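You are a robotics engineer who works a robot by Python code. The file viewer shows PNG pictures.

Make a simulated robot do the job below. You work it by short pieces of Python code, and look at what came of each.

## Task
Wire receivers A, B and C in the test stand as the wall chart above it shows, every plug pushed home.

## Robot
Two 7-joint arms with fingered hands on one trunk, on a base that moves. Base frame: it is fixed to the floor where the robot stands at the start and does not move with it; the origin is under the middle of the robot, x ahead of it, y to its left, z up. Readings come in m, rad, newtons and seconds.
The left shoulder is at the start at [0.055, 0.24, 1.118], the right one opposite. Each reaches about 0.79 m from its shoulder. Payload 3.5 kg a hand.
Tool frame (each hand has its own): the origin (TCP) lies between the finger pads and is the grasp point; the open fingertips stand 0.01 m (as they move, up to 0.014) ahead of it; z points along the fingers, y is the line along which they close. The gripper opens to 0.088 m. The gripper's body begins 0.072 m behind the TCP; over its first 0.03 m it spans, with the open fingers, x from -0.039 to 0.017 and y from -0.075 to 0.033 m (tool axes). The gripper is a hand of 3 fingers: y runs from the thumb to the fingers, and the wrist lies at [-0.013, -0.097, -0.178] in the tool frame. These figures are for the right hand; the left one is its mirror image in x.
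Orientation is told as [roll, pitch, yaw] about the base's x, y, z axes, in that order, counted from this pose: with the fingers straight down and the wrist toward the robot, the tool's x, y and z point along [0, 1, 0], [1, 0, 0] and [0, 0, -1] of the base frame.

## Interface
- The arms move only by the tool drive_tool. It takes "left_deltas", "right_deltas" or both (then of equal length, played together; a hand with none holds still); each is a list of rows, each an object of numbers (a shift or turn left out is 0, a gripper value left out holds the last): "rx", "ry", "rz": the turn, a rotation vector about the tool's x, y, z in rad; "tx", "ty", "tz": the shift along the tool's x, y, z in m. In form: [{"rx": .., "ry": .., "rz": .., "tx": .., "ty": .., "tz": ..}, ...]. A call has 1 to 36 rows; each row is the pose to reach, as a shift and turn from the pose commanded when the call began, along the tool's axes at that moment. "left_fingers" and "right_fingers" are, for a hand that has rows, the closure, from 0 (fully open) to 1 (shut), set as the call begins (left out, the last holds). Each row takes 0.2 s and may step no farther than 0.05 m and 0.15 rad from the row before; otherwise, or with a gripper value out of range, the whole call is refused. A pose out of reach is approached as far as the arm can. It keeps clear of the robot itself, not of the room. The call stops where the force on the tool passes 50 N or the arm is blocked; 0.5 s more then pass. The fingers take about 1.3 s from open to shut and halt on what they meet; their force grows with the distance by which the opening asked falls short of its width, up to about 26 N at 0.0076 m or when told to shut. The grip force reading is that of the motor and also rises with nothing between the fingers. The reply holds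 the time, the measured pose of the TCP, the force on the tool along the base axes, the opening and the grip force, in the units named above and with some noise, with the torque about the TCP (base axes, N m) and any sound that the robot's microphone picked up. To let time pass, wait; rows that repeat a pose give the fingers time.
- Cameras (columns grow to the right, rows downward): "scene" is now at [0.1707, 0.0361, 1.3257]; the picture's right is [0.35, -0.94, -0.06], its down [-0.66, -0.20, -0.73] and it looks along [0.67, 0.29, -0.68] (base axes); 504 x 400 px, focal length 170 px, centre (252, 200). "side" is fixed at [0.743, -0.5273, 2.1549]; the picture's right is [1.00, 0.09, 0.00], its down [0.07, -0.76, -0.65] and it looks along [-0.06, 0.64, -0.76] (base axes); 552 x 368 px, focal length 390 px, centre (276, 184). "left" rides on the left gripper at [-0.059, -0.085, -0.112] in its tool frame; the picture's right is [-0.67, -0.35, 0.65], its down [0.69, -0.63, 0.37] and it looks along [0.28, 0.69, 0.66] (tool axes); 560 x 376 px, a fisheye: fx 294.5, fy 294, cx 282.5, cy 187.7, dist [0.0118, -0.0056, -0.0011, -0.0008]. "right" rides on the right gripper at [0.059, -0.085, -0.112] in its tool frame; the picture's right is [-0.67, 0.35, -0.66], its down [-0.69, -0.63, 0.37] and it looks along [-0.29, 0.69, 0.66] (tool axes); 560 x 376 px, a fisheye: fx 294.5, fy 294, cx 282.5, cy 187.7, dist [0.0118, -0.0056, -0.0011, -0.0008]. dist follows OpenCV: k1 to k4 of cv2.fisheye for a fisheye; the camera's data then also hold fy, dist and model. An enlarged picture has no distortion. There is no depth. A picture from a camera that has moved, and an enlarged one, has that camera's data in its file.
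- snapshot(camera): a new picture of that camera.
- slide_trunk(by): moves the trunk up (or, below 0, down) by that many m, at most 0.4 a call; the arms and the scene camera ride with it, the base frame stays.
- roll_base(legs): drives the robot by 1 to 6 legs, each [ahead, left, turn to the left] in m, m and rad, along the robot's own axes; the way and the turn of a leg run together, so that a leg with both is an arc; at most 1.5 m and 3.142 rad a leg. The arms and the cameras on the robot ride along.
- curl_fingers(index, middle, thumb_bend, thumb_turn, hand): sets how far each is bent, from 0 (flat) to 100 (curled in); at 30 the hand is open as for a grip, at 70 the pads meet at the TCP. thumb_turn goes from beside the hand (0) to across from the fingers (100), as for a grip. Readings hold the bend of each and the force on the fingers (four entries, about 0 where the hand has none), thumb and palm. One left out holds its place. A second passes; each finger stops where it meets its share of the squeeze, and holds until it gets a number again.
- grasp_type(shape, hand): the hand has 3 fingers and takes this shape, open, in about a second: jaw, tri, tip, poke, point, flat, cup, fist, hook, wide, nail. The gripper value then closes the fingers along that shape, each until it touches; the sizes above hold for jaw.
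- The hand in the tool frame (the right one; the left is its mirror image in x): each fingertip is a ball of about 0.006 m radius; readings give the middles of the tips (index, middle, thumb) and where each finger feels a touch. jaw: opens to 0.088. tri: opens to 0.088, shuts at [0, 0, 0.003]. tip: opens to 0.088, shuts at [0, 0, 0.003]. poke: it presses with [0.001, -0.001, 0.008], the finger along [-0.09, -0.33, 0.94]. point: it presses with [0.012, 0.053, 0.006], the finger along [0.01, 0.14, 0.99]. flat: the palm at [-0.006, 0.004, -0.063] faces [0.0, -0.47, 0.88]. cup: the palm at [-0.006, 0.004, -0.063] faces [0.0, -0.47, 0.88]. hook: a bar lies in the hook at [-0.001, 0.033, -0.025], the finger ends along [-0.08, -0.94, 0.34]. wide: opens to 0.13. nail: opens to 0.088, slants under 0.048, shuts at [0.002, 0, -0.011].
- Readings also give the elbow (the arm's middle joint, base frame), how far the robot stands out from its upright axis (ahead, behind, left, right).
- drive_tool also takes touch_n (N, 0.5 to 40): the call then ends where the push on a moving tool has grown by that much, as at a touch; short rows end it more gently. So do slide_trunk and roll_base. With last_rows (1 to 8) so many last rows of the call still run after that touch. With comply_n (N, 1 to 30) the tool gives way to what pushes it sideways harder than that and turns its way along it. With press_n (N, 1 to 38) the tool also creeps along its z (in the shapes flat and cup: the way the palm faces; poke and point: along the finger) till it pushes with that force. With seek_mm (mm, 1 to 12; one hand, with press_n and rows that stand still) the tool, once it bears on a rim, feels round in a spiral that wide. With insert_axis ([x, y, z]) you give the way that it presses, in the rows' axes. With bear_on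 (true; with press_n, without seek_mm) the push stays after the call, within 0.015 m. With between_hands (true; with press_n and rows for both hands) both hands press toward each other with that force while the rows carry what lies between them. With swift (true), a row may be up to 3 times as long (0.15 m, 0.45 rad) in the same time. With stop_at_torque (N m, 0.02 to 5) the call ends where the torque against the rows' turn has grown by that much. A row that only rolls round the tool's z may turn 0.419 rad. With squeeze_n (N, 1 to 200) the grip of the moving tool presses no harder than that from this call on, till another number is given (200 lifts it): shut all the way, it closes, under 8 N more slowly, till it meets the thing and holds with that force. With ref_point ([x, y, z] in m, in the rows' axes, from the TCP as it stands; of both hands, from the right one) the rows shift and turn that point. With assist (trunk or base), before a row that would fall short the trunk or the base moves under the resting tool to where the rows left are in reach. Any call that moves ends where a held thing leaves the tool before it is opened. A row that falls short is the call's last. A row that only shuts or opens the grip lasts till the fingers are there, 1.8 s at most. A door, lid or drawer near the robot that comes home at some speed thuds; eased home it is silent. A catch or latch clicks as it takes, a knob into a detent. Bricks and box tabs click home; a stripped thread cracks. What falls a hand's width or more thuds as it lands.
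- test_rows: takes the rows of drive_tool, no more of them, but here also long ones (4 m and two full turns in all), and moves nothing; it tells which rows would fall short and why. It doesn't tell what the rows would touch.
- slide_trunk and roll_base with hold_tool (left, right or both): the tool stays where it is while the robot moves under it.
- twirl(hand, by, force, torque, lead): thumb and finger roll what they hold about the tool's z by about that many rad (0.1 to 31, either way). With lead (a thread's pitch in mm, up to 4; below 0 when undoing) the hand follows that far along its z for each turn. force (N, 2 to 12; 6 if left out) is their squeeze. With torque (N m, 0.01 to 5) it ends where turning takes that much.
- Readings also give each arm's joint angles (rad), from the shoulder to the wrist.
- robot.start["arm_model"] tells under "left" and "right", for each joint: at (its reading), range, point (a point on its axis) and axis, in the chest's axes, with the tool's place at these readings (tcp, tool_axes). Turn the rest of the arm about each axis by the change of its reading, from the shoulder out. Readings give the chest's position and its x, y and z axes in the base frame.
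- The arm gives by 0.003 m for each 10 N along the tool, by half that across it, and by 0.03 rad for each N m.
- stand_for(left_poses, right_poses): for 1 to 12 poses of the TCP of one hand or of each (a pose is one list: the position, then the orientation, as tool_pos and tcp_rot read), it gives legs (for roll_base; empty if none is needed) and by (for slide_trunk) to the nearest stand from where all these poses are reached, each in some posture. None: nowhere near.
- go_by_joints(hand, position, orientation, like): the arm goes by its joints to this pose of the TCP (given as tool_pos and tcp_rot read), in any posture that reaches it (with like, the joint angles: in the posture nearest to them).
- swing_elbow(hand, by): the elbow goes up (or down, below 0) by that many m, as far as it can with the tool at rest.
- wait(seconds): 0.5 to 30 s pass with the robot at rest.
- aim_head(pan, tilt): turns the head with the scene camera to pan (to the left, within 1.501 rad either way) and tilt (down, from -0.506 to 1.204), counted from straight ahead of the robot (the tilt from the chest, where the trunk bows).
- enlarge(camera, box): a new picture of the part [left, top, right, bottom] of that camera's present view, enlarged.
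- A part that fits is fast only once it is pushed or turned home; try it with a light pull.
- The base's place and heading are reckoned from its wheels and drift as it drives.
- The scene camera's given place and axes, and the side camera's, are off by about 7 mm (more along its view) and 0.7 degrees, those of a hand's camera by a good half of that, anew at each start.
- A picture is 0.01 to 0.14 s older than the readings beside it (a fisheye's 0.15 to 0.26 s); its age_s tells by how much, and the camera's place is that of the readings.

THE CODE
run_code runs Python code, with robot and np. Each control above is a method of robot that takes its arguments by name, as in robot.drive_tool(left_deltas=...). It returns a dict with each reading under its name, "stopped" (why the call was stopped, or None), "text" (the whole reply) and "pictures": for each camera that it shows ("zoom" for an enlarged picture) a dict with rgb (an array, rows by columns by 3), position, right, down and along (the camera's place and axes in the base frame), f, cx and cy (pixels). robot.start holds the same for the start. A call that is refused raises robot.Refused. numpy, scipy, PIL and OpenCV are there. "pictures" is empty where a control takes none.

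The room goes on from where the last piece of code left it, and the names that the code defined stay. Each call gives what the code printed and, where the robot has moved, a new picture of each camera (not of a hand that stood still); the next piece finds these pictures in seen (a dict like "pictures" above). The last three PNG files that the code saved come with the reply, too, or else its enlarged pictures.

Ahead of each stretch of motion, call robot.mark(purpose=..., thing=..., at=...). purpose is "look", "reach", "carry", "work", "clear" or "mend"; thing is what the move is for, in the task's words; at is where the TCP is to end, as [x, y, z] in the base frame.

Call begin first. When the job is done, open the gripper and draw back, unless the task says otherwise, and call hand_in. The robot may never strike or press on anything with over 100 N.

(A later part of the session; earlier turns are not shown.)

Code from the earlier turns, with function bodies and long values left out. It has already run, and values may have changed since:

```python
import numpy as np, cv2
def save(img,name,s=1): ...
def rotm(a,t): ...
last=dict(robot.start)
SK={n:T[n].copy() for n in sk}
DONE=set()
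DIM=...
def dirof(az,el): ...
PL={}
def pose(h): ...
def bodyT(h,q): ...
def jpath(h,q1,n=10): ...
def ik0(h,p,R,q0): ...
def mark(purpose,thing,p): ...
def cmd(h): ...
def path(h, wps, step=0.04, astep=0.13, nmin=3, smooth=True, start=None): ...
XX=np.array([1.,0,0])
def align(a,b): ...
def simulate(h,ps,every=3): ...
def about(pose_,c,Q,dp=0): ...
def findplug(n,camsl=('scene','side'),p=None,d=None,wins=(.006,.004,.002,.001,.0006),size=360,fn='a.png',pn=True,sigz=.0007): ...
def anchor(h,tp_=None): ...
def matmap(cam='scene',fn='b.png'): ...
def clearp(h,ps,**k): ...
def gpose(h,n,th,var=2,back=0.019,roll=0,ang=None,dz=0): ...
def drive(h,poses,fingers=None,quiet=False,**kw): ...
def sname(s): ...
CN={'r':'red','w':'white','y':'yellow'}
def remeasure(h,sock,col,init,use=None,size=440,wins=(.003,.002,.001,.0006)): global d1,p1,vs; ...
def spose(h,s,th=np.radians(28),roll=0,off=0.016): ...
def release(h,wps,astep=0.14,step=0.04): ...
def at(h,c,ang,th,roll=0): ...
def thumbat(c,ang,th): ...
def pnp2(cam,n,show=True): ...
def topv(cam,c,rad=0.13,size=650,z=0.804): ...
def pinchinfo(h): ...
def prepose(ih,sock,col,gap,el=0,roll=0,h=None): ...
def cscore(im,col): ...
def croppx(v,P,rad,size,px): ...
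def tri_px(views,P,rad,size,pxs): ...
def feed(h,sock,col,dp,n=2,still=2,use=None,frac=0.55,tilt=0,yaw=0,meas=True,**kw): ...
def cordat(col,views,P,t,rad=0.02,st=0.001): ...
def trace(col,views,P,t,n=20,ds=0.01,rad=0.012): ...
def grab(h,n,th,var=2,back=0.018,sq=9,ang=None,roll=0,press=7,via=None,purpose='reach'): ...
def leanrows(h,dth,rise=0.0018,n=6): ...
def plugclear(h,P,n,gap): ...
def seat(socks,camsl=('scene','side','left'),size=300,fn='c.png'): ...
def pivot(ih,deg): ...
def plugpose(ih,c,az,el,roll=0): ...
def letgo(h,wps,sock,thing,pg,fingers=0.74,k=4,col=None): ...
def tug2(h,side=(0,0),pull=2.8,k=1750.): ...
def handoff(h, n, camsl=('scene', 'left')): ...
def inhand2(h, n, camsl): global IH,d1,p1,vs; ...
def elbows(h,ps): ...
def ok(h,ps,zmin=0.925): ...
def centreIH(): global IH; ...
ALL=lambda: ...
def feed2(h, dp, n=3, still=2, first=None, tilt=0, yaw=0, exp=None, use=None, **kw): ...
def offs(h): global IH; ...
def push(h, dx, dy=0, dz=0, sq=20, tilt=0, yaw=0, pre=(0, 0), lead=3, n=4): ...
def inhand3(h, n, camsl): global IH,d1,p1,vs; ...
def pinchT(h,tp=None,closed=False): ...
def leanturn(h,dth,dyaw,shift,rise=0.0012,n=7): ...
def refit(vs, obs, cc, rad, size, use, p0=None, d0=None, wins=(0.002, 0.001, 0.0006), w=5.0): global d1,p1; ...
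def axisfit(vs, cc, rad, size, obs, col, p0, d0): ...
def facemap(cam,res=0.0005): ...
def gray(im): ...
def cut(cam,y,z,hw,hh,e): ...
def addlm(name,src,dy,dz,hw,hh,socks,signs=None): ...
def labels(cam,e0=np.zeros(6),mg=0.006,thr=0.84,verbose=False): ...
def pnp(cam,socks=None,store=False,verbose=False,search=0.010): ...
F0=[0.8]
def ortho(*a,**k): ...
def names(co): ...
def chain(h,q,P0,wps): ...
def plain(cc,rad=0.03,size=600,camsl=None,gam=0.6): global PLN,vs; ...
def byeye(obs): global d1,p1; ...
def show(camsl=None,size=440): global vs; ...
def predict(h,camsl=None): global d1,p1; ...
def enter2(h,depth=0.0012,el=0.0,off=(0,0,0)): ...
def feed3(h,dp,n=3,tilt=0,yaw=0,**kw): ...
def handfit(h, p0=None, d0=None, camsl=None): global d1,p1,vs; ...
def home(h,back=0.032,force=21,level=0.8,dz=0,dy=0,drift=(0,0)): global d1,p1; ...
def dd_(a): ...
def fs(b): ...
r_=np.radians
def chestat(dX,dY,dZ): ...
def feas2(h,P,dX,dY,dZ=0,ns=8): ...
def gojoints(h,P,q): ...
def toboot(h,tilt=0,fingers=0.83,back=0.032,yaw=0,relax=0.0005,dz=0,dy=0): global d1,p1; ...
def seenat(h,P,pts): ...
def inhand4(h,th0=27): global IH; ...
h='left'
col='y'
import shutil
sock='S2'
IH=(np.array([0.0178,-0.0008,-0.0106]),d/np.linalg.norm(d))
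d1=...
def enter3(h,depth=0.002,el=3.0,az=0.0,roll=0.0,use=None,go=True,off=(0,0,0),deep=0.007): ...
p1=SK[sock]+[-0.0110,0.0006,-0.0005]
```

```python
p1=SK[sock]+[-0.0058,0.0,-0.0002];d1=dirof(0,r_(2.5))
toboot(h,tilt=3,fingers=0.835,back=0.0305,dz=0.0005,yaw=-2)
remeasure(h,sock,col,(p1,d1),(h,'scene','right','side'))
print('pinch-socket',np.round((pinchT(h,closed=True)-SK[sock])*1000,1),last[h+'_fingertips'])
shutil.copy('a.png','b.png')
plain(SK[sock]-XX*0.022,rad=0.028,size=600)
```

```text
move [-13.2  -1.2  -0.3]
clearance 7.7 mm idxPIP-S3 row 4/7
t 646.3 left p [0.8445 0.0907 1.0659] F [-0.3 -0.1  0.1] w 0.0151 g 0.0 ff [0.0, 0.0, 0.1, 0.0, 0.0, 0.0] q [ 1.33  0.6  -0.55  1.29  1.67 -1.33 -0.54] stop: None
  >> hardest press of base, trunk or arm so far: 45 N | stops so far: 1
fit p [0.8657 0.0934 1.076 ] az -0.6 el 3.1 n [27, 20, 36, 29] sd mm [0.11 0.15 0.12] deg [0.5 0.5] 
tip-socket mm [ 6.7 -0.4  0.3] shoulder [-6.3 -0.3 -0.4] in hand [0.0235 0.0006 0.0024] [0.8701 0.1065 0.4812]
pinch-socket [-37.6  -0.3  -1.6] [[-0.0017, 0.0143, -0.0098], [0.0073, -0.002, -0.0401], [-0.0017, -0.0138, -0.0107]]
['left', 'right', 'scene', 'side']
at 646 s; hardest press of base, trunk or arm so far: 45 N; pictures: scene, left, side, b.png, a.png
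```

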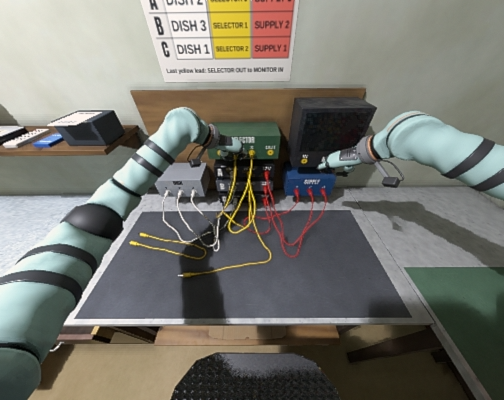

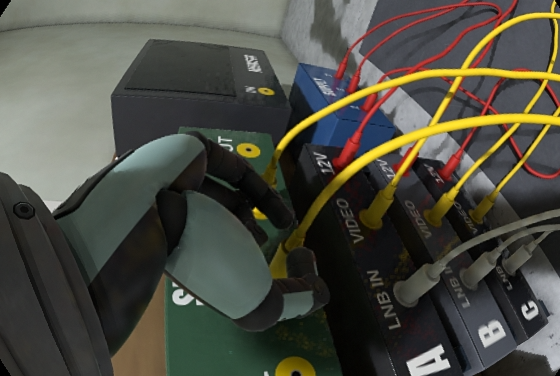

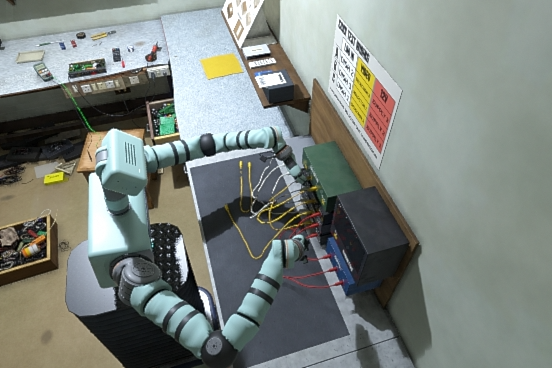

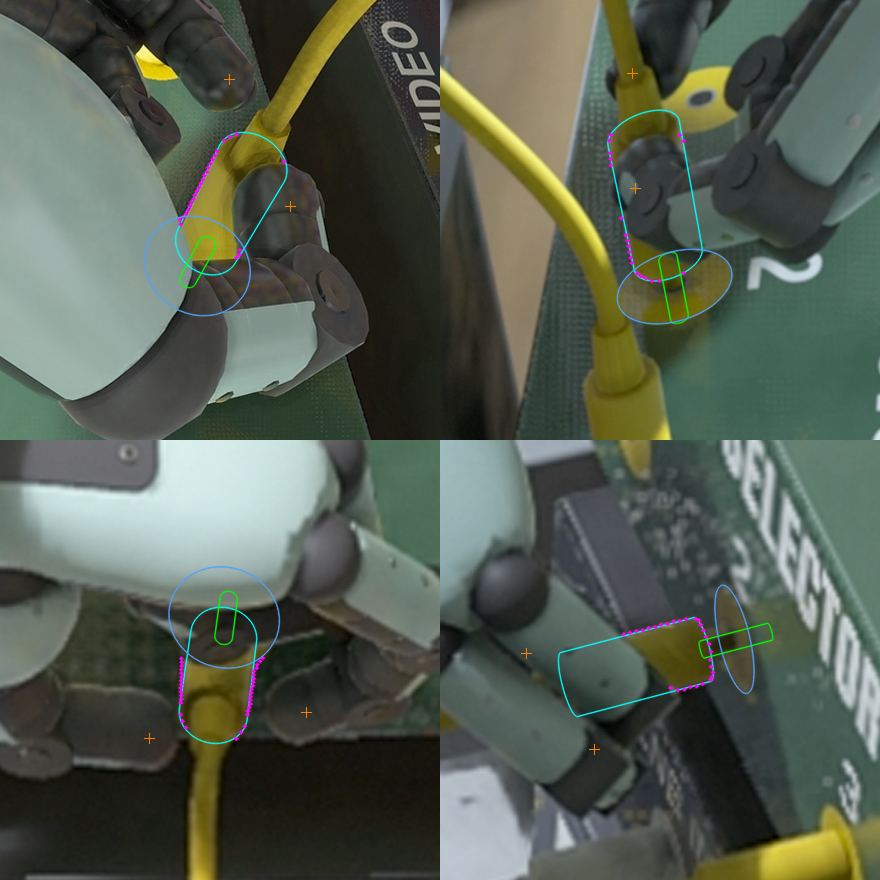

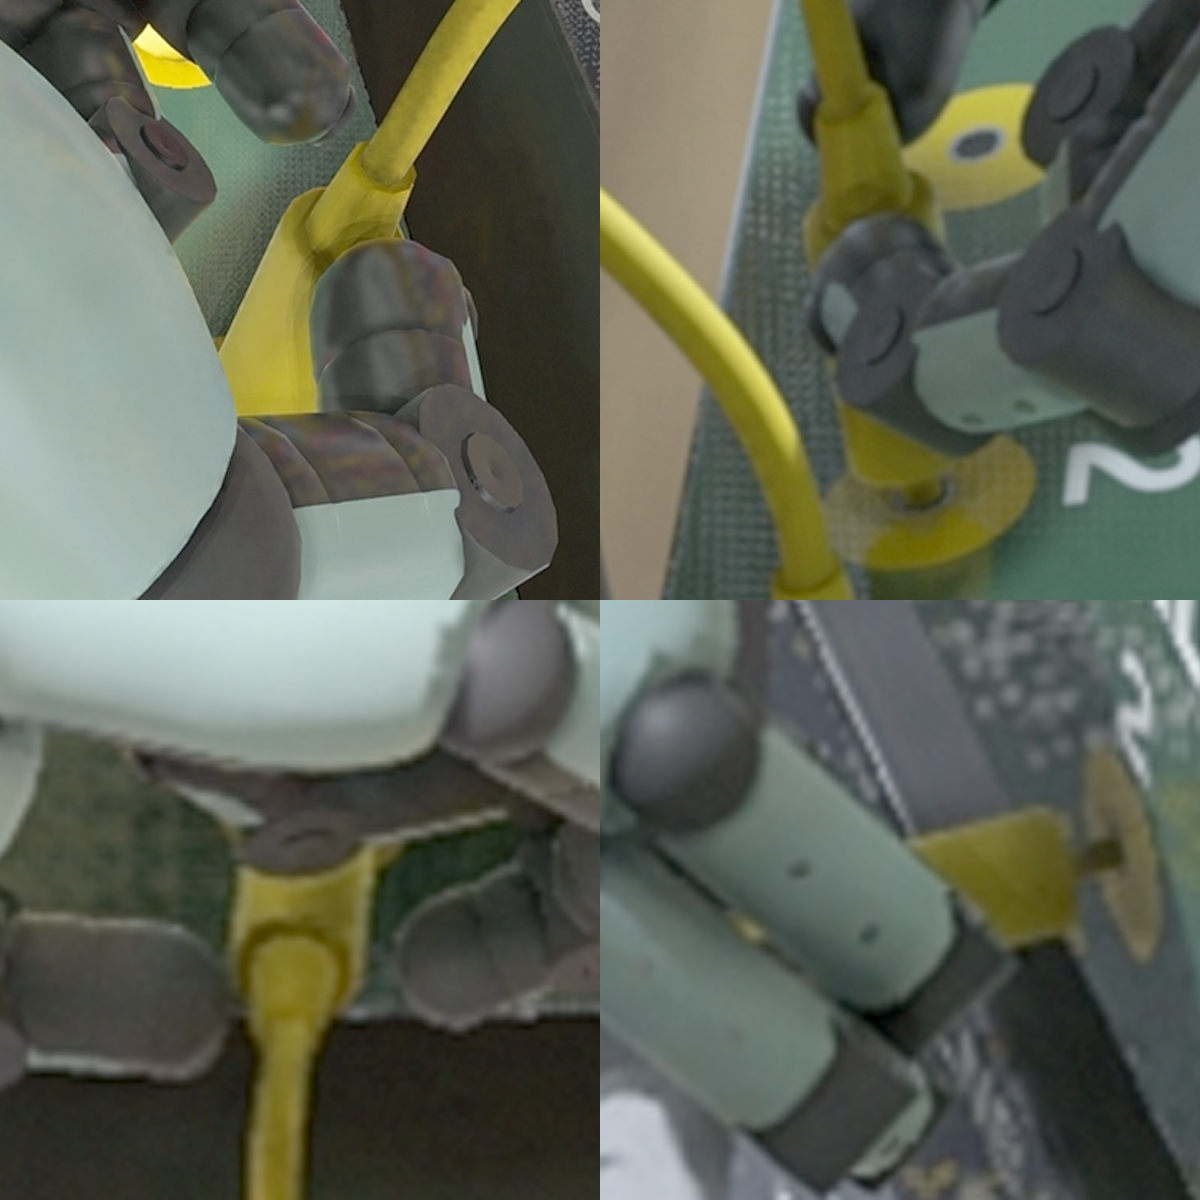

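```python
print(h, sock, last['time'], sorted(DONE))
assert abs(last['time']-646.3)<0.3
p,R=cmd(h);p=p+[-0.0008,0.0003,0.0007]
r=drive(h,[(p,R)]*4,fingers=1.0,squeeze_n=8);t=np.array(last[h+'_fingertips']);print(t[[0,2]],last.get(h+'_touch'))
r=feed3(h,[0.007,0.0010,0.0002],n=4)
remeasure(h,sock,col,(SK[sock]+[-0.0035,0,0.0],XX),(h,'scene','right','side'))
print('pinch-socket',np.round((pinchT(h,closed=True)-SK[sock])*1000,1))
```

```text
left S2 646.3 ['AL', 'AP', 'AV', 'BL', 'BP', 'BV', 'CL', 'CP', 'CV', 'D1', 'D2', 'D3', 'P1', 'P2', 'P3', 'S3']
t 647.6 left p [0.8411 0.0913 1.0684] F [-0.2  0.4 -0.2] w 0.0044 g 3.2 ff [3.3, 0.0, 0.0, 0.0, 3.7, 0.0] q [ 1.33  0.61 -0.55  1.3   1.67 -1.33 -0.53] stop: None
  >> hardest press of base, trunk or arm so far: 45 N | stops so far: 1
[[-0.0029  0.0076 -0.0104]
 [-0.0023 -0.0113 -0.0115]] [[0.0009, 0.0033, -0.0045], None, [-0.0013, -0.0057, -0.0097]]
clear (np.float64(0.010508282268001396), 'idxPIP', 'S3')
t 649.0 left p [0.8459 0.0907 1.0682] F [-10.5  -2.6   0.4] w 0.0044 g 8.0 ff [10.3, 0.0, 0.1, 0.1, 12.8, 0.0] q [ 1.34  0.59 -0.55  1.26  1.68 -1.33 -0.56] stop: None
  >> hardest press of base, trunk or arm so far: 45 N | stops so far: 1
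[[-0.0025, 0.0071, -0.0091], [0.0067, -0.0017, -0.0487], [-0.0035, -0.0096, -0.0129]] [[0.0008, 0.0031, -0.0058], None, [-0.002, -0.0057, -0.0079]]
fit p [0.8669 0.0937 1.0761] az -3.4 el -0.4 n [19, 22, 41, 30] sd mm [0.11 0.17 0.13] deg [0.7 0.6] 
tip-socket mm [ 7.9 -0.8 -0.4] shoulder [-5.1 -0.1 -0.3] in hand [ 0.0223 -0.0001  0.0041] [0.8325 0.1418 0.5356]
pinch-socket [-35.4  -0.   -0.6]
at 649 s; hardest press of base, trunk or arm so far: 45 N; pictures: scene, left, side, a.png
```

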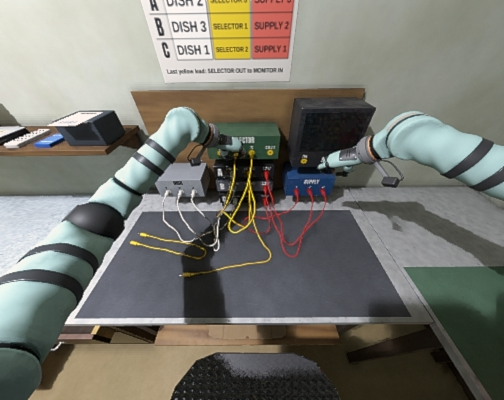

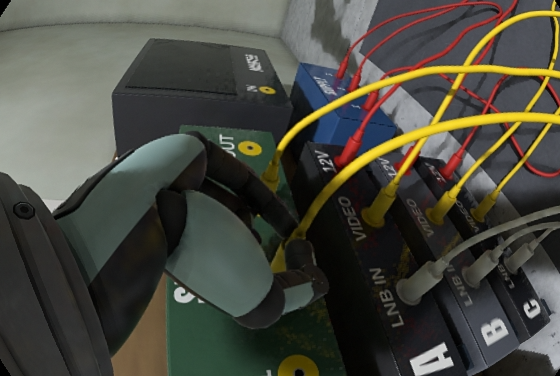

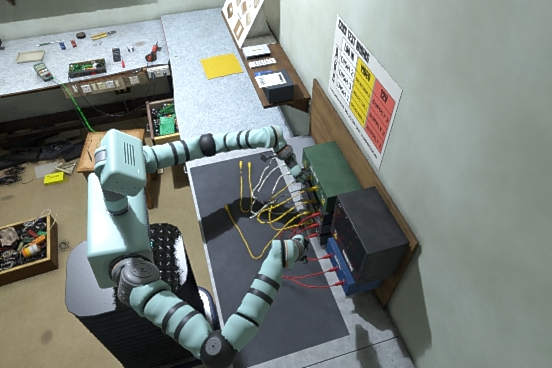

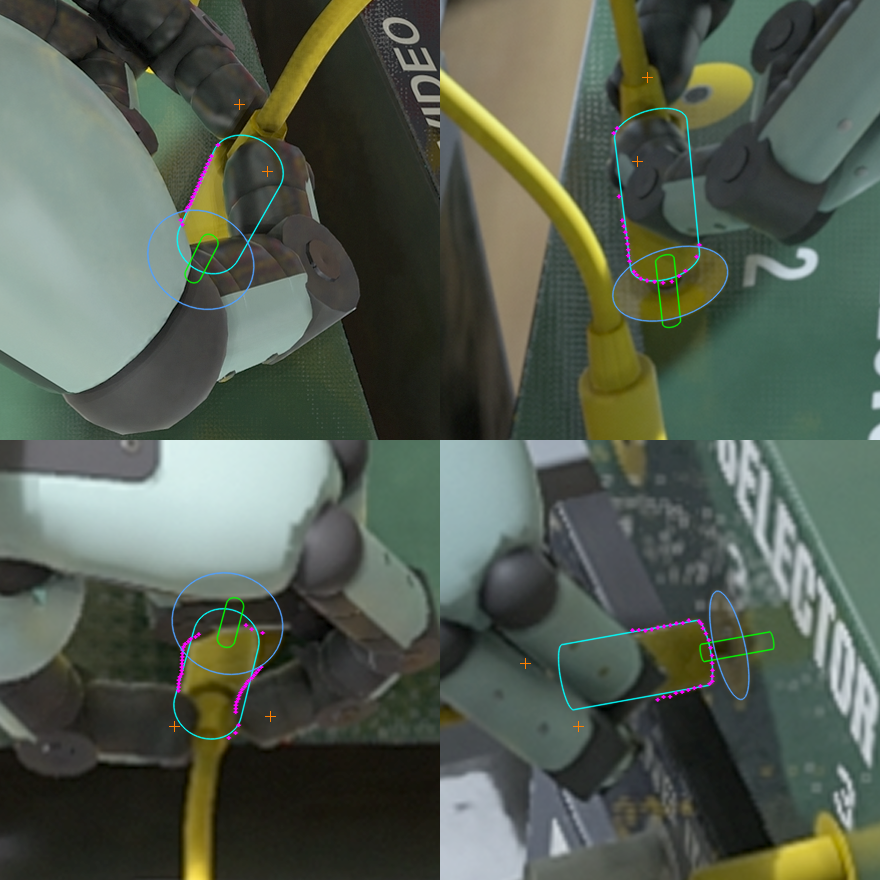

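```python
p,R=cmd(h)
ps=[(p+np.array([0.008*s,-0.0014*min(1,s*4)+0.0004*s,-0.0004*s]),R) for s in(0.12,0.34,0.56,0.78,1,1,1)];clearp(h,ps,gap=0.006,skip=(sock,))
r=drive(h,ps);print(last[h+'_fingertips'],last.get(h+'_touch'))
if 'snap' in r['text']: p1,d1=SK[sock]-XX*0.0003,XX;show()
else: remeasure(h,sock,col,(SK[sock]-XX*0.002,XX),(h,'scene','side'))
```

```text
clearance 10.1 mm midPIP-sel row 4/7
t 650.6 left p [0.8517 0.0889 1.0695] F [-15.1  -0.6  -0.3] w 0.0045 g 7.7 ff [11.0, 0.1, 0.1, 0.1, 18.0, 0.1] q [ 1.36  0.57 -0.55  1.2   1.69 -1.33 -0.6 ] stop: None
  >> heard: snap | hardest press of base, trunk or arm so far: 45 N | stops so far: 1
[[-0.0033, 0.007, -0.0103], [0.0067, -0.0017, -0.0487], [-0.0054, -0.011, -0.012]] [[0.0001, 0.0038, -0.0059], None, [-0.0046, -0.0058, -0.0073]]
tip-socket mm [12.7  0.   0. ] az 0.0 el 0.0
at 651 s; hardest press of base, trunk or arm so far: 45 N; pictures: scene, left, side, a.png
```

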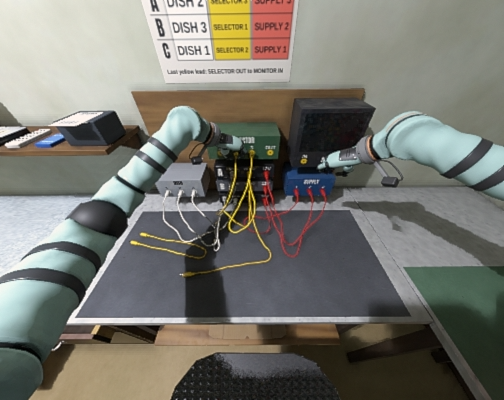

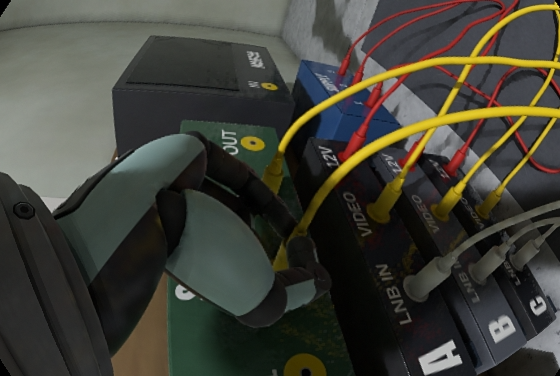

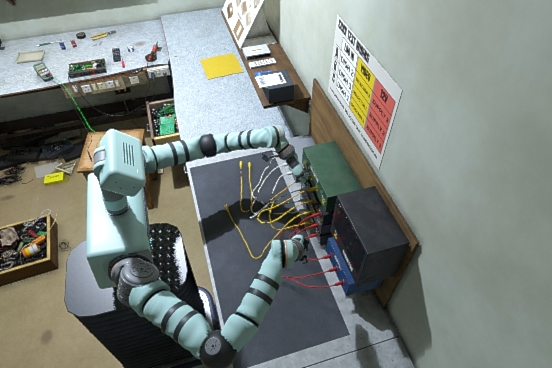

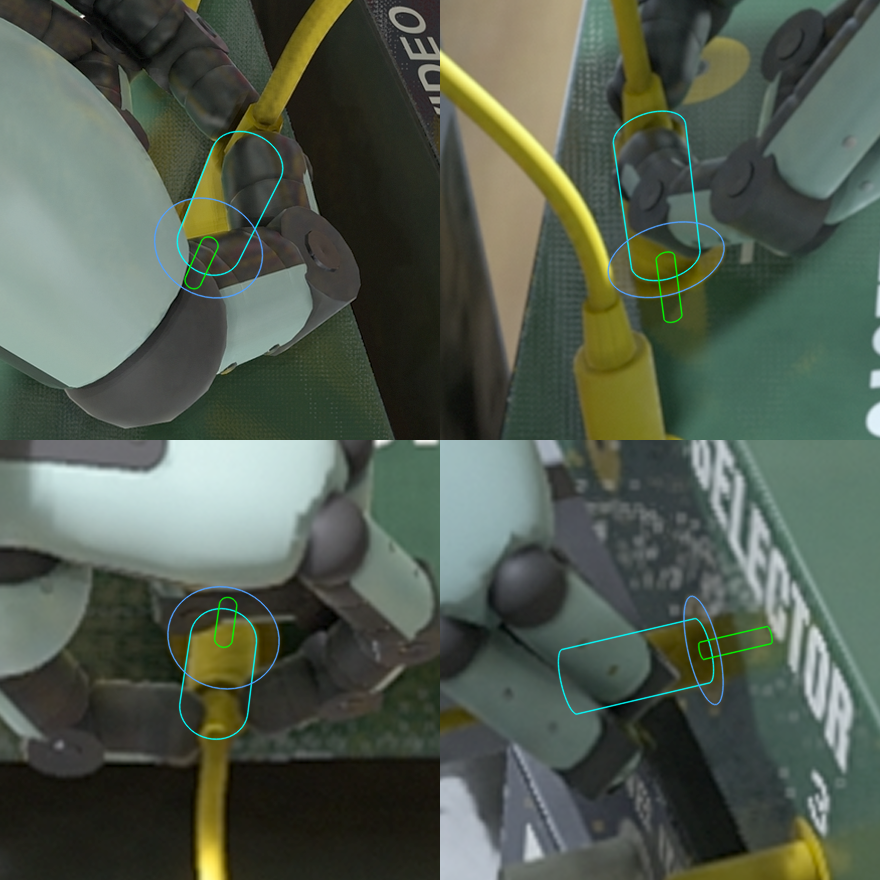

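```python
F=tug2(h,(-0.0003,0.0008),pull=2.5,k=1900.);print(F);print(last[h+'_fingertips'])
show()
im=matmap()
n_='y2a';findplug(n_,('scene','side'),fn=None)
for th,dz in((3,0.045),(3,0),(22,0),(41,0)):
    bb=feas2(h,gpose(h,n_,r_(th),dz=dz),0,0);print(th,dz,{k:(None if v is None else (np.round(v[0],2),round(v[1],2),round(v[2],3))) for k,v in bb.items()})
```

```text
t 652.6 left p [0.8471 0.0894 1.0685] F [ 0.5 -0.6 -0.8] w 0.0034 g 3.9 ff [4.6, 0.0, 0.0, 0.1, 3.7, 0.1] q [ 1.34  0.6  -0.55  1.26  1.68 -1.34 -0.56] stop: None
  >> hardest press of base, trunk or arm so far: 45 N | stops so far: 1
[ 0.5234 -0.5532 -0.8   ]
[[-0.0026, 0.0072, -0.0088], [0.0077, -0.0021, -0.0461], [-0.0027, -0.01, -0.0121]]
tip-socket mm [12.7  0.   0. ] az 0.0 el 0.0
fit p [0.5607 0.2662 0.8076] az 95.6 el -0.5 n [56, 56] sd mm [0.11 0.15 0.25] deg [0.4 0.5] 
3 0.045 {-1: (array([ 0.34,  0.86, -0.57,  2.42,  0.94, -2.03,  1.74]), np.float64(0.09), np.float64(0.948)), 1: None}
3 0 {-1: (array([ 0.31,  0.88, -0.68,  2.32,  0.74, -1.83,  1.7 ]), np.float64(0.19), np.float64(0.947)), 1: None}
22 0 {-1: (array([ 0.76,  0.92, -1.19,  2.27,  1.04, -2.31,  2.18]), np.float64(0.24), np.float64(0.996)), 1: None}
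41 0 {-1: (array([ 1.45,  0.71, -1.96,  2.13,  1.57, -2.4 ,  2.73]), np.float64(0.28), np.float64(1.106)), 1: (array([ 1.91,  0.35, -2.45,  2.11, -2.67,  1.71, -1.43]), np.float64(0.11), np.float64(1.202))}
at 653 s; hardest press of base, trunk or arm so far: 45 N; pictures: scene, left, side, a.png, b.png
```

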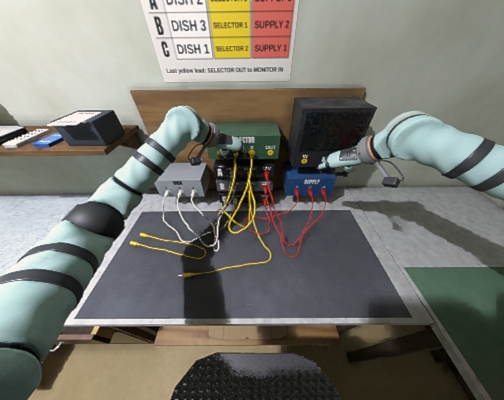

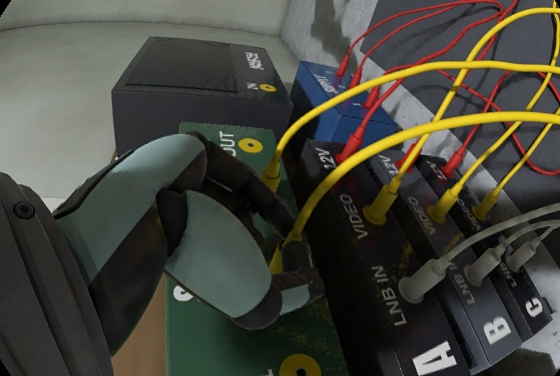

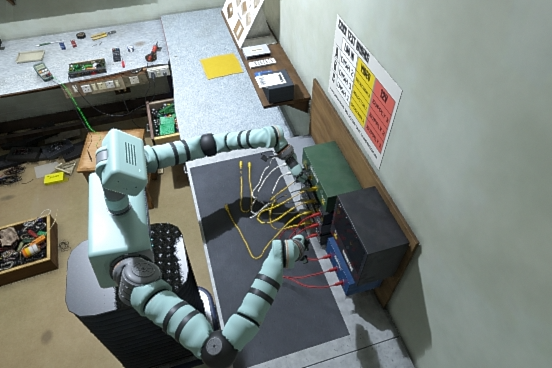

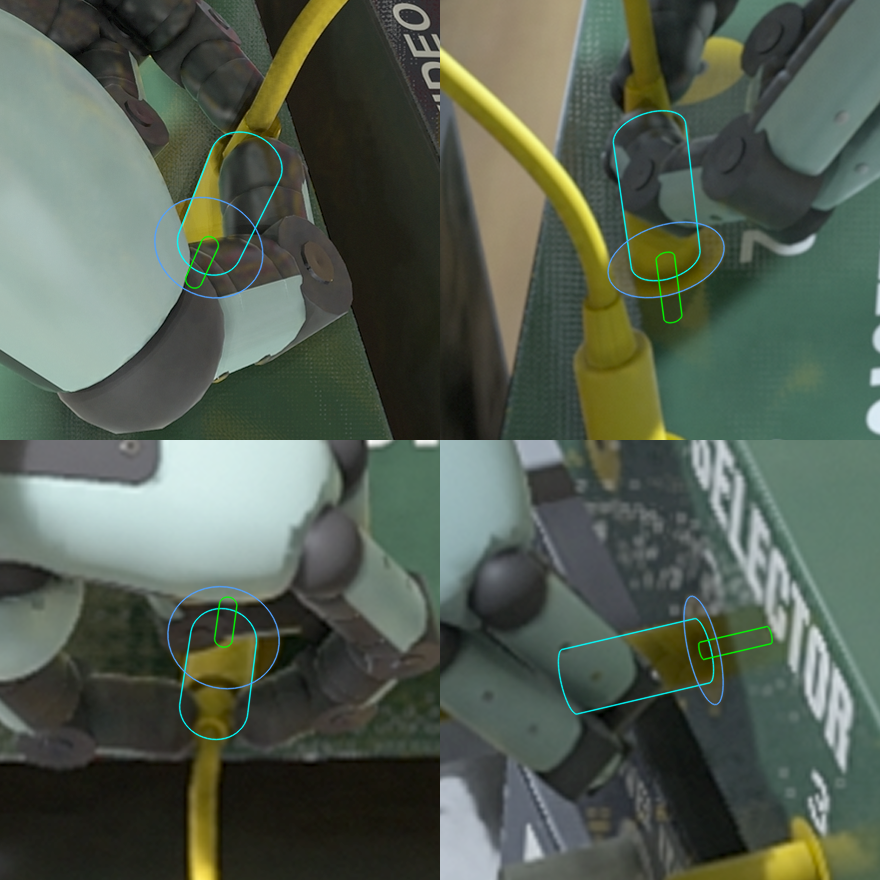

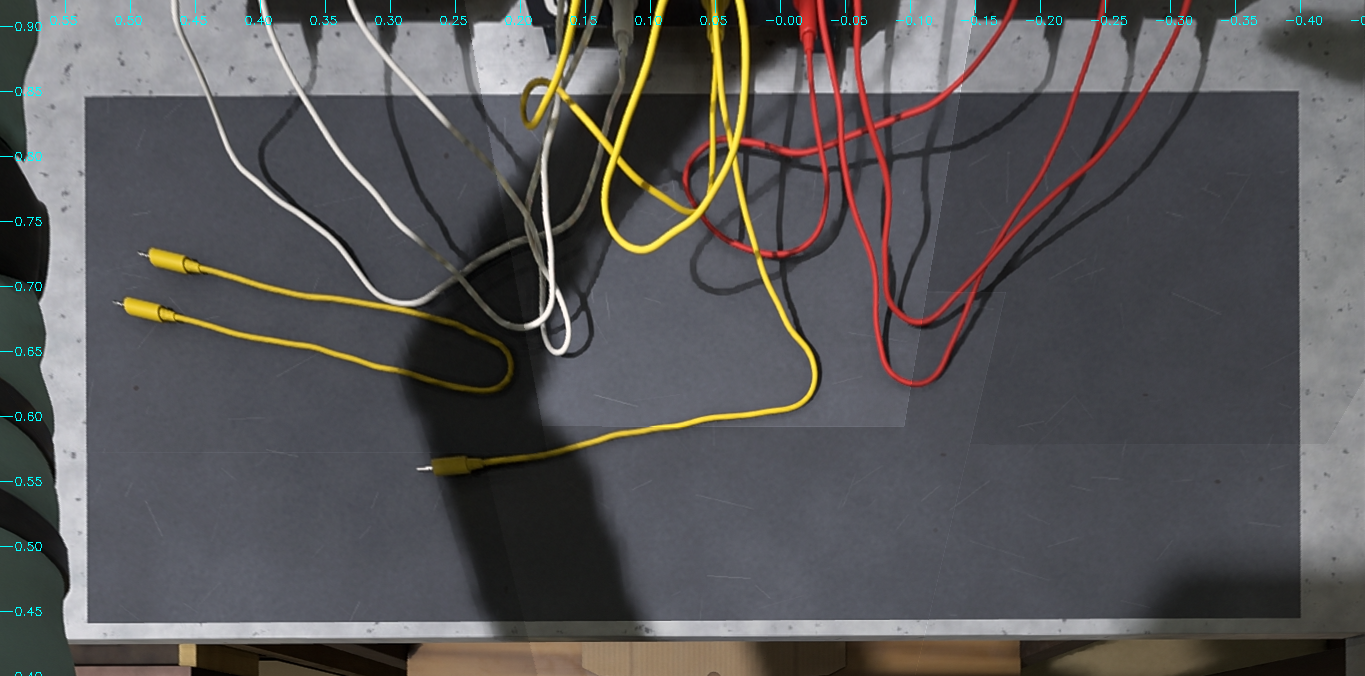

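```python
F=tug2(h,(0,-0.0002),pull=2.8,k=900.);print(F);print(last[h+'_fingertips'])
show()
a2=np.arctan2(PL[n_][1][1],PL[n_][1][0])
pg,Rg=gpose(h,n_,r_(3),back=0.018);hov=(pg+[0,0,0.035],Rg)
for seed in([0.34,0.86,-0.57,2.42,0.94,-2.03,1.74],[0.5,1.2,-0.8,2.4,1.0,-1.7,2.0],[0.75,1.35,-1.1,2.4,1.1,-1.6,2.3]):
    q,e_,m_=ik0(h,*hov,seed);print('hover',np.round(q,2),round(m_,2),np.round(bodyT(h,q)[3],2))
    for dy in(0,-15):
        qq=q;mm=9
        for s in np.linspace(0,1,4)[1:]: qq,e_,m_=ik0(h,pg+[0,0,0.035*(1-s)],Rg,qq)
        for s in np.linspace(0,1,8)[1:]:
            P=gpose(h,n_,r_(3+38*s),back=0.018,ang=a2+r_(dy)*s);qq,e_,m_=ik0(h,*P,qq);mm=min(mm,m_)
        print('    lean',dy,np.round(qq,2),round(mm,2),np.round(bodyT(h,qq)[3],2))
```

```text
t 654.0 left p [0.8467 0.0903 1.0685] F [ 1.3 -1.1 -0.7] w 0.001 g 5.4 ff [4.7, 0.0, 0.1, 0.1, 4.0, 0.1] q [ 1.34  0.6  -0.55  1.27  1.68 -1.34 -0.55] stop: None
  >> hardest press of base, trunk or arm so far: 45 N | stops so far: 1
[ 1.2701 -1.094  -0.7   ]
[[-0.0025, 0.0058, -0.0088], [0.0076, -0.0023, -0.048], [-0.0015, -0.0102, -0.0117]]
tip-socket mm [12.7  0.   0. ] az 0.0 el 0.0
hover [ 0.32  0.87 -0.59  2.4   0.89 -1.98  1.72] 0.11 [0.32 0.48 0.95]
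    lean 0 [ 0.39  0.49 -0.82  2.12  0.7  -2.7   1.72] 0.16 [0.34 0.38 0.88]
    lean -15 [ 0.45  0.7  -0.97  2.23  0.6  -2.38  1.52] 0.2 [0.35 0.43 0.92]
hover [ 0.57  1.09 -0.89  2.41  0.92 -1.86  1.96] 0.1 [0.36 0.51 1.02]
    lean 0 [ 0.47  0.56 -0.91  2.12  0.95 -2.86  1.98] 0.0 [0.36 0.4  0.9 ]
    lean -15 [ 0.64  0.8  -1.17  2.24  0.82 -2.48  1.81] 0.18 [0.39 0.45 0.96]
hover [ 0.82  1.2  -1.18  2.42  0.91 -1.76  2.12] 0.09 [0.4  0.52 1.07]
    lean 0 [ 1.09  0.78 -1.57  2.14  1.64 -2.86  2.76] 0.0 [0.48 0.41 1.03]
    lean -15 [ 0.84  0.85 -1.39  2.24  1.   -2.51  2.06] 0.18 [0.43 0.45 0.99]
at 654 s; hardest press of base, trunk or arm so far: 45 N; pictures: scene, side, a.png
```

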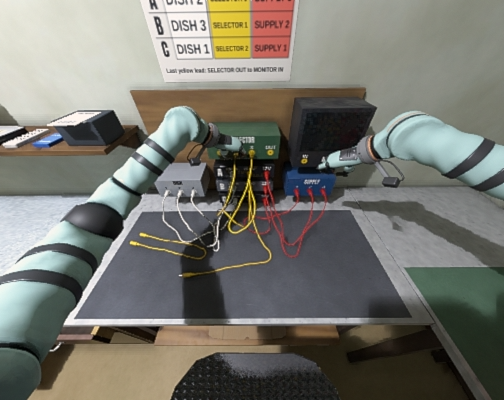

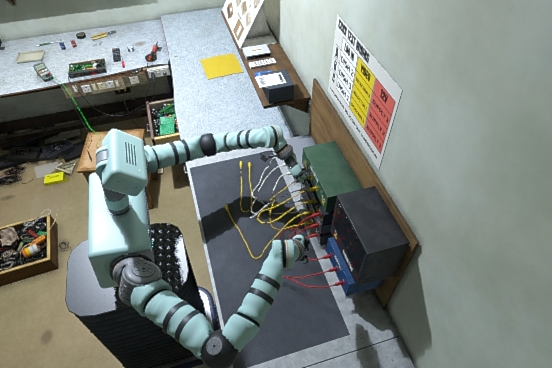

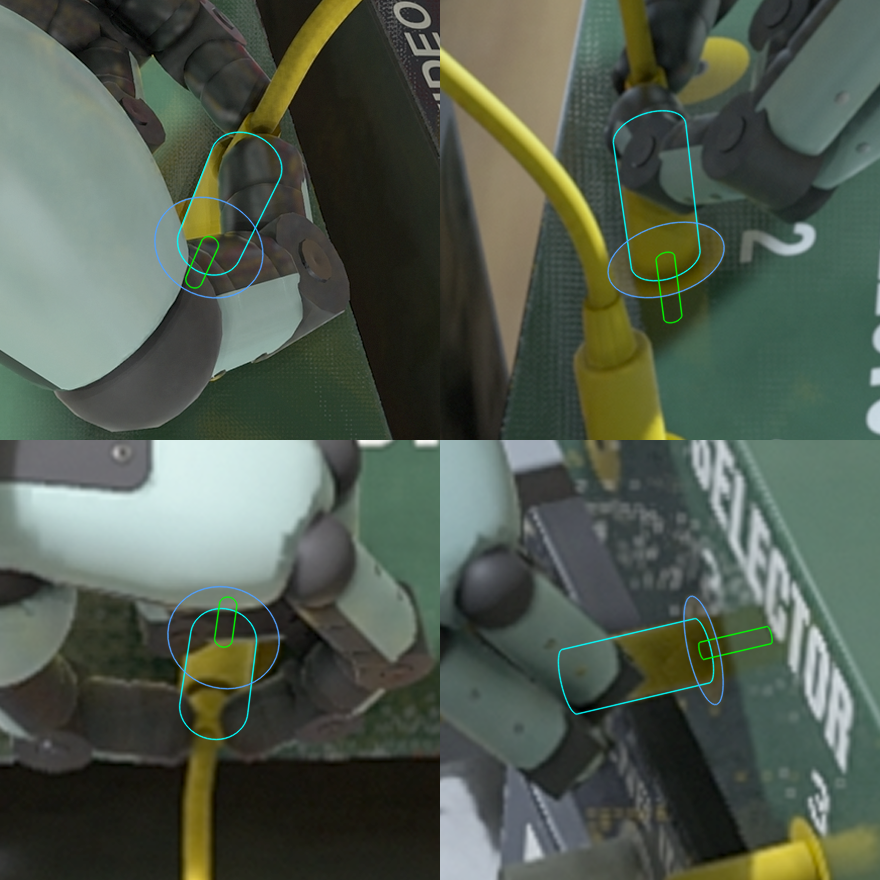

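```python
DONE.add('S2')
qh,e_,m_=ik0(h,*hov,[0.65,1.2,-0.95,2.4,1.0,-1.7,2.05])
wp=at(h,[0.75,0.15,1.10],r_(20),r_(22))
ps=release(h,[wp]);clearp(h,ps[2:],gap=0.018,skip=('S2',));assert ok(h,ps)
mark('clear','yellow lead plug in SELECTOR 2',wp[0])
r=drive(h,ps,fingers=0.82,squeeze_n=200)
plain(SK['S2']-XX*0.015+[0,-0.025,0],rad=0.06,camsl=('scene','right','side'),size=450);shutil.copy('a.png','c.png')
jpath(h,qh,6);sock='S1'
mark('reach','yellow lead plug',pg)
r=gojoints(h,hov,qh)
ref=PL[n_];e,im=handoff(h,n_,('scene','side'));save(im,'a.png');print(last[h+'_fingertips'],PL[n_][0]-ref[0])
```

```text
clearance 22.0 mm idxDIP-S3 row 0/5
elbow lowest [0.538 0.348 1.097] row 0 end [0.51 0.42 1.13] ikerr 0.000
t 656.6 left p [0.7536 0.1515 1.0888] F [ 1.1 -0.   0.7] w 0.0157 g 0.1 ff [0.0, 0.0, 0.0, 0.1, 0.0, 0.0] q [ 1.34  0.9  -0.65  1.71  1.79 -1.59  0.12] stop: None
  >> hardest press of base, trunk or arm so far: 45 N | stops so far: 1
['scene', 'right', 'side']
   [0.75 0.15 1.09] wrist [0.67 0.22 1.26] elbow [0.51 0.43 1.13]
   [0.74 0.18 1.03] wrist [0.65 0.22 1.21] elbow [0.49 0.44 1.11]
   [0.71 0.2  0.97] wrist [0.63 0.23 1.15] elbow [0.47 0.46 1.09]
   [0.68 0.22 0.92] wrist [0.6  0.23 1.11] elbow [0.45 0.48 1.07]
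   [0.64 0.24 0.88] wrist [0.56 0.23 1.07] elbow [0.43 0.49 1.06]
   [0.6  0.25 0.85] wrist [0.51 0.24 1.03] elbow [0.4  0.5  1.04]
   [0.56 0.25 0.83] wrist [0.47 0.24 1.01] elbow [0.38 0.52 1.04]
t 659.3 left p [0.5623 0.2507 0.832 ] F [-0.6  0.1 -0.4] w 0.0157 g 0.1 ff [0.0, 0.1, 0.1, 0.0, 0.0, 0.1] q [ 0.64  1.12 -0.96  2.42  0.94 -1.85  2.01] stop: None
None
fit p [0.5602 0.2669 0.8077] az 96.0 el -0.6 n [32, 56] sd mm [0.13 0.22 0.29] deg [0.5 0.5] 
fit p [0.5613 0.2648 0.8073] az 95.1 el -0.5 n [46] sd mm [0.16 0.19 0.01] deg [0.7 0.6] 
true-reading mm [-1.1  2.1  0.4] deg 0.9 reading-cmd [-0.4  0.3  1.1]
[[-0.0014, 0.0135, -0.0103], [0.0082, -0.0026, -0.04], [-0.0011, -0.0135, -0.0117]] [-0.0005  0.0007  0.0001]
at 659 s; hardest press of base, trunk or arm so far: 45 N; pictures: scene, left, side, c.png, a.png
```

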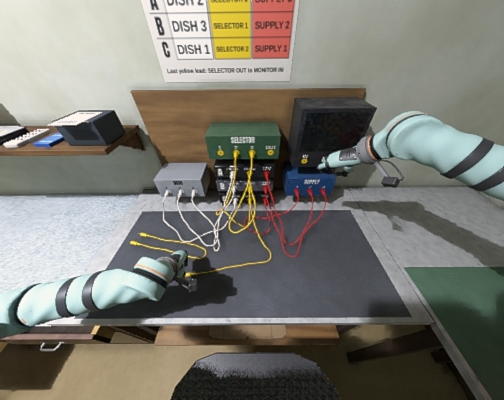

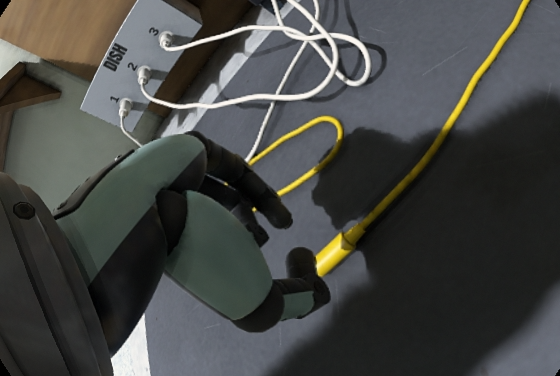

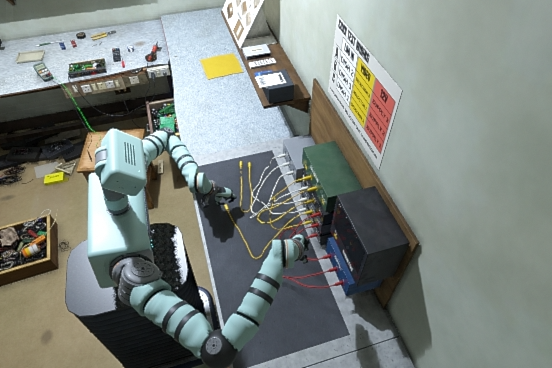

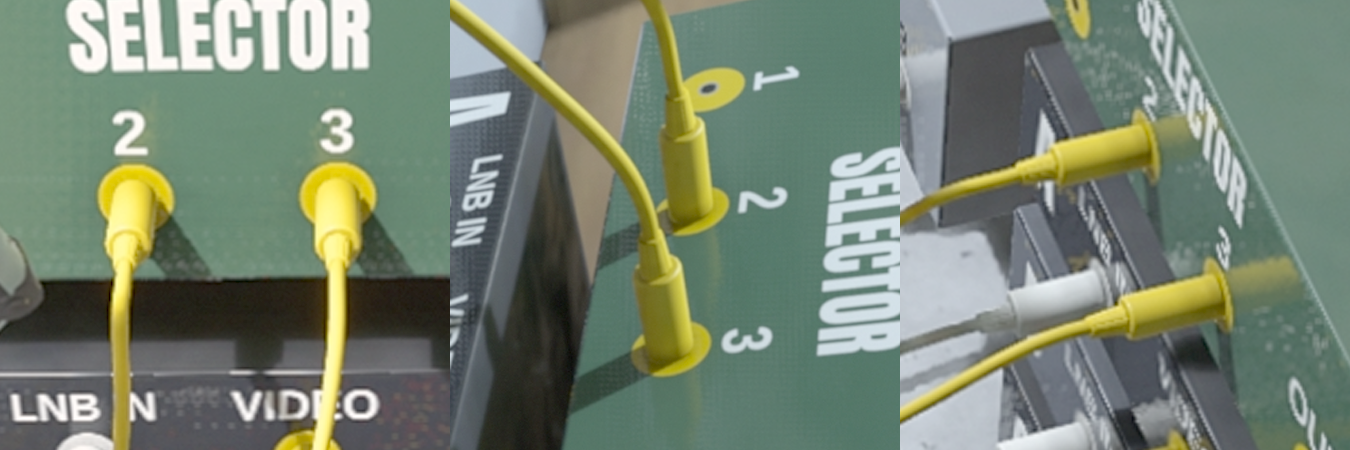

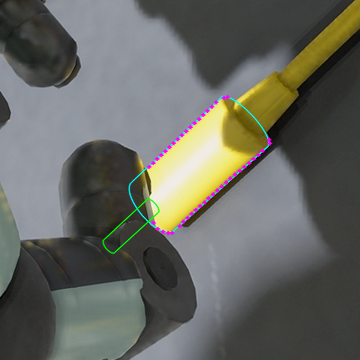

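```python
pt,Rt=pose(h);anchor(h,(pt+[-0.0009,0.0018,0],Rt))
sep=grab(h,n_,r_(3),back=0.018,sq=6,press=3)
inhand4(h,3)
```

```text
elbow lowest [0.363 0.51  1.011] row 4 end [0.36 0.51 1.01] ikerr 0.000
  >> hardest press of base, trunk or arm so far: 45 N | stops so far: 1
t 661.6 left p [0.5639 0.2504 0.7959] F [ 0.6 -0.1  2.4] w 0.0168 g 0.0 ff [1.7, 0.0, 0.1, 0.0, 0.0, 0.0] q [ 0.59  1.08 -1.02  2.34  0.78 -1.75  1.98] stop: stopped in row 5 (left hand): the force on the tool changed by as much as was asked; the commanded pose now lies on the row's line, as far along as the tool got
t 663.8 left p [0.5638 0.2485 0.7959] F [0.7 0.4 3.8] w 0.008 g 5.6 ff [7.3, 0.1, 0.0, 0.0, 4.9, 0.0] q [ 0.59  1.08 -1.02  2.34  0.78 -1.76  1.98] stop: None
  >> hardest press of base, trunk or arm so far: 45 N | stops so far: 1
[[-0.0028  0.0086 -0.0114]
 [-0.0024 -0.0117 -0.0123]] [[-0.0036, 0.0072, -0.0093], None, [-0.0015, -0.0079, -0.0122]]
tip separation 20.3
fit p [0.5606 0.2653 0.8073] az 95.3 el -0.5 n [36] sd mm [0.45 0.59 0.6 ] deg [2.3 2.9] 
pinch 20.3 mm behind shoulder; axis-pinch [-0.  -0.1  0.2] theta 3.5 yaw 0.6
at 664 s; hardest press of base, trunk or arm so far: 45 N; pictures: scene, left, side, a.png
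```

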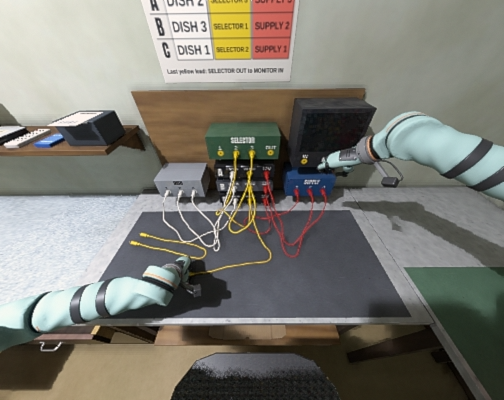

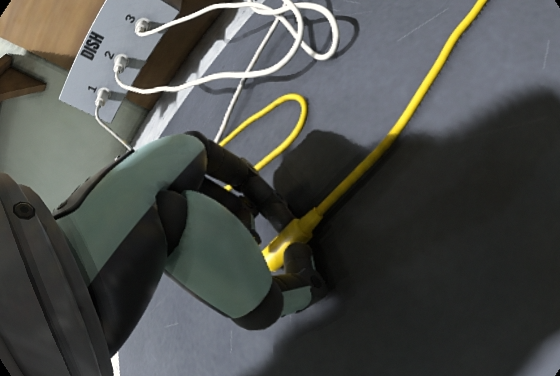

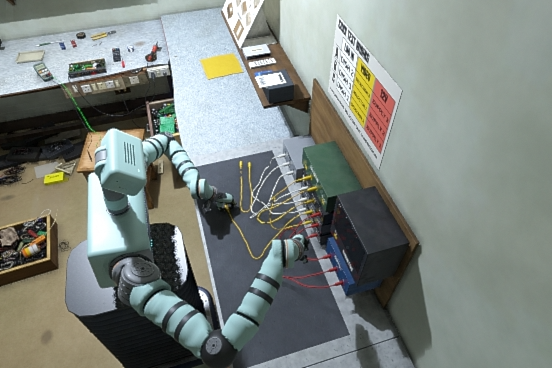

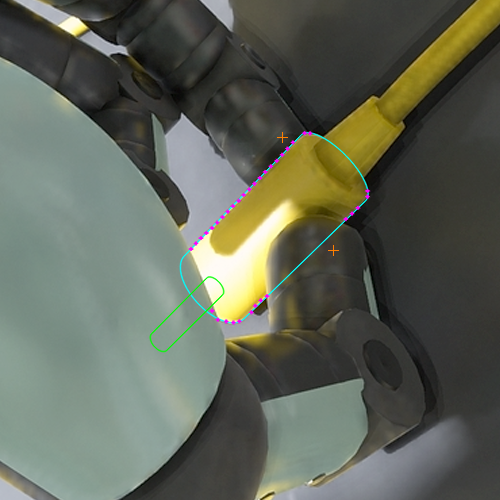

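```python
ps=leanturn(h,38,-18,(0.008,0.0),rise=0.0009,n=8);simulate(h,ps,every=2);clearp(h,ps,gap=0.012)
assert ok(h,ps,zmin=0.935)
mark('carry','yellow lead plug to SELECTOR 1',spose(h,sock)[0])
r=drive(h,ps+[ps[-1]]);print(last[h+'_fingertips'],last.get(h+'_touch'))
inhand4(h,28)
IHe=pivot(IH,8)
pre=prepose(IHe,sock,col,0.012,el=3,roll=-6)
p,R=cmd(h)
lift=[(p+[0.0005,0,0.003],R),(p+[0.002,0,0.009],R),(p+[0.007,-0.001,0.017],R)]
wps=[plugpose(IHe,[0.625,0.24,0.875],58,8,0),plugpose(IHe,[0.675,0.21,0.97],28,5,-2),plugpose(IHe,[0.72,0.17,1.06],8,4,-4),plugpose(IHe,[0.79,0.151,1.081],0,3,-6),pre]
ps=path(h,wps,start=lift[-1],step=0.03,astep=0.11)
allp=lift+ps;print(len(allp));simulate(h,allp,every=3);clearp(h,ps,gap=0.012);print(ok(h,allp))
```

```text
[0.564 0.249 0.795] [ 0.61  1.06 -1.04  2.32  0.8  -1.81  1.96] 0.0 [0.37 0.5  1.01]
    [0.567 0.249 0.796] [ 0.67  0.99 -1.09  2.3   0.85 -2.    1.91] 0.0 [0.39 0.49 1.  ]
    [0.57  0.25  0.798] [ 0.71  0.91 -1.16  2.27  0.86 -2.2   1.86] 0.0 [0.4  0.47 0.99]
    [0.573 0.25  0.8  ] [ 0.73  0.85 -1.23  2.23  0.83 -2.35  1.82] 0.0 [0.41 0.45 0.98]
    [0.574 0.25  0.8  ] [ 0.74  0.83 -1.25  2.22  0.82 -2.39  1.8 ] 0.0 [0.41 0.45 0.97]
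min margin 0.19
clearance 11.4 mm idxPIP-mat row 7/8
elbow lowest [0.411 0.449 0.973] row 7 end [0.41 0.45 0.97] ikerr 0.000
t 665.9 left p [0.5742 0.2515 0.8014] F [0.2 0.2 1.5] w 0.0071 g 6.1 ff [4.5, 0.0, 0.0, 0.1, 6.1, 0.1] q [ 0.71  0.82 -1.23  2.23  0.81 -2.41  1.8 ] stop: None
  >> hardest press of base, trunk or arm so far: 45 N | stops so far: 1
[[-0.003, 0.0076, -0.0111], [0.0063, -0.002, -0.0488], [-0.0013, -0.011, -0.0121]] [[-0.0032, 0.0036, -0.0108], None, [-0.0019, -0.0071, -0.0093]]
fit p [0.5759 0.2595 0.8143] az 77.8 el 13.5 n [40] sd mm [0.73 0.76 0.23] deg [1.6 1.3] 
pinch 18.2 mm behind shoulder; axis-pinch [ 0.6  1.8 -1.1] theta 27.0 yaw 0.2
21
    [0.575 0.25  0.803] [ 0.72  0.83 -1.23  2.23  0.82 -2.4   1.79] 0.0 [0.41 0.45 0.97]
    [0.586 0.247 0.822] [ 0.78  0.87 -1.21  2.26  0.86 -2.34  1.73] 0.0 [0.42 0.45 0.99]
    [0.614 0.233 0.856] [ 0.95  1.1  -1.21  2.33  0.82 -1.72  1.38] 0.0 [0.43 0.49 1.06]
    [0.643 0.217 0.911] [ 1.09  1.26 -1.15  2.31  0.95 -1.25  0.91] 0.0 [0.42 0.51 1.12]
    [0.673 0.198 0.974] [ 1.28  1.34 -1.15  2.17  1.35 -0.91  0.29] 0.0 [0.43 0.51 1.17]
    [0.712 0.168 1.046] [ 1.46  1.25 -1.11  1.89  1.96 -0.94 -0.34] 0.0 [0.45 0.49 1.19]
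    [0.795 0.149 1.067] [ 1.52  0.98 -1.06  1.36  2.29 -1.17 -0.74] 0.0 [0.51 0.42 1.18]
    [0.835 0.148 1.064] [ 1.56  0.84 -1.05  1.09  2.34 -1.25 -0.86] 0.0 [0.53 0.39 1.17]
min margin 0.18
clearance 9.8 mm idxPIP-S2 row 17/18
elbow lowest [0.409 0.449 0.972] row 0 end [0.53 0.39 1.17] ikerr 0.000
True
at 666 s; hardest press of base, trunk or arm so far: 45 N; pictures: scene, left, side, a.png
```

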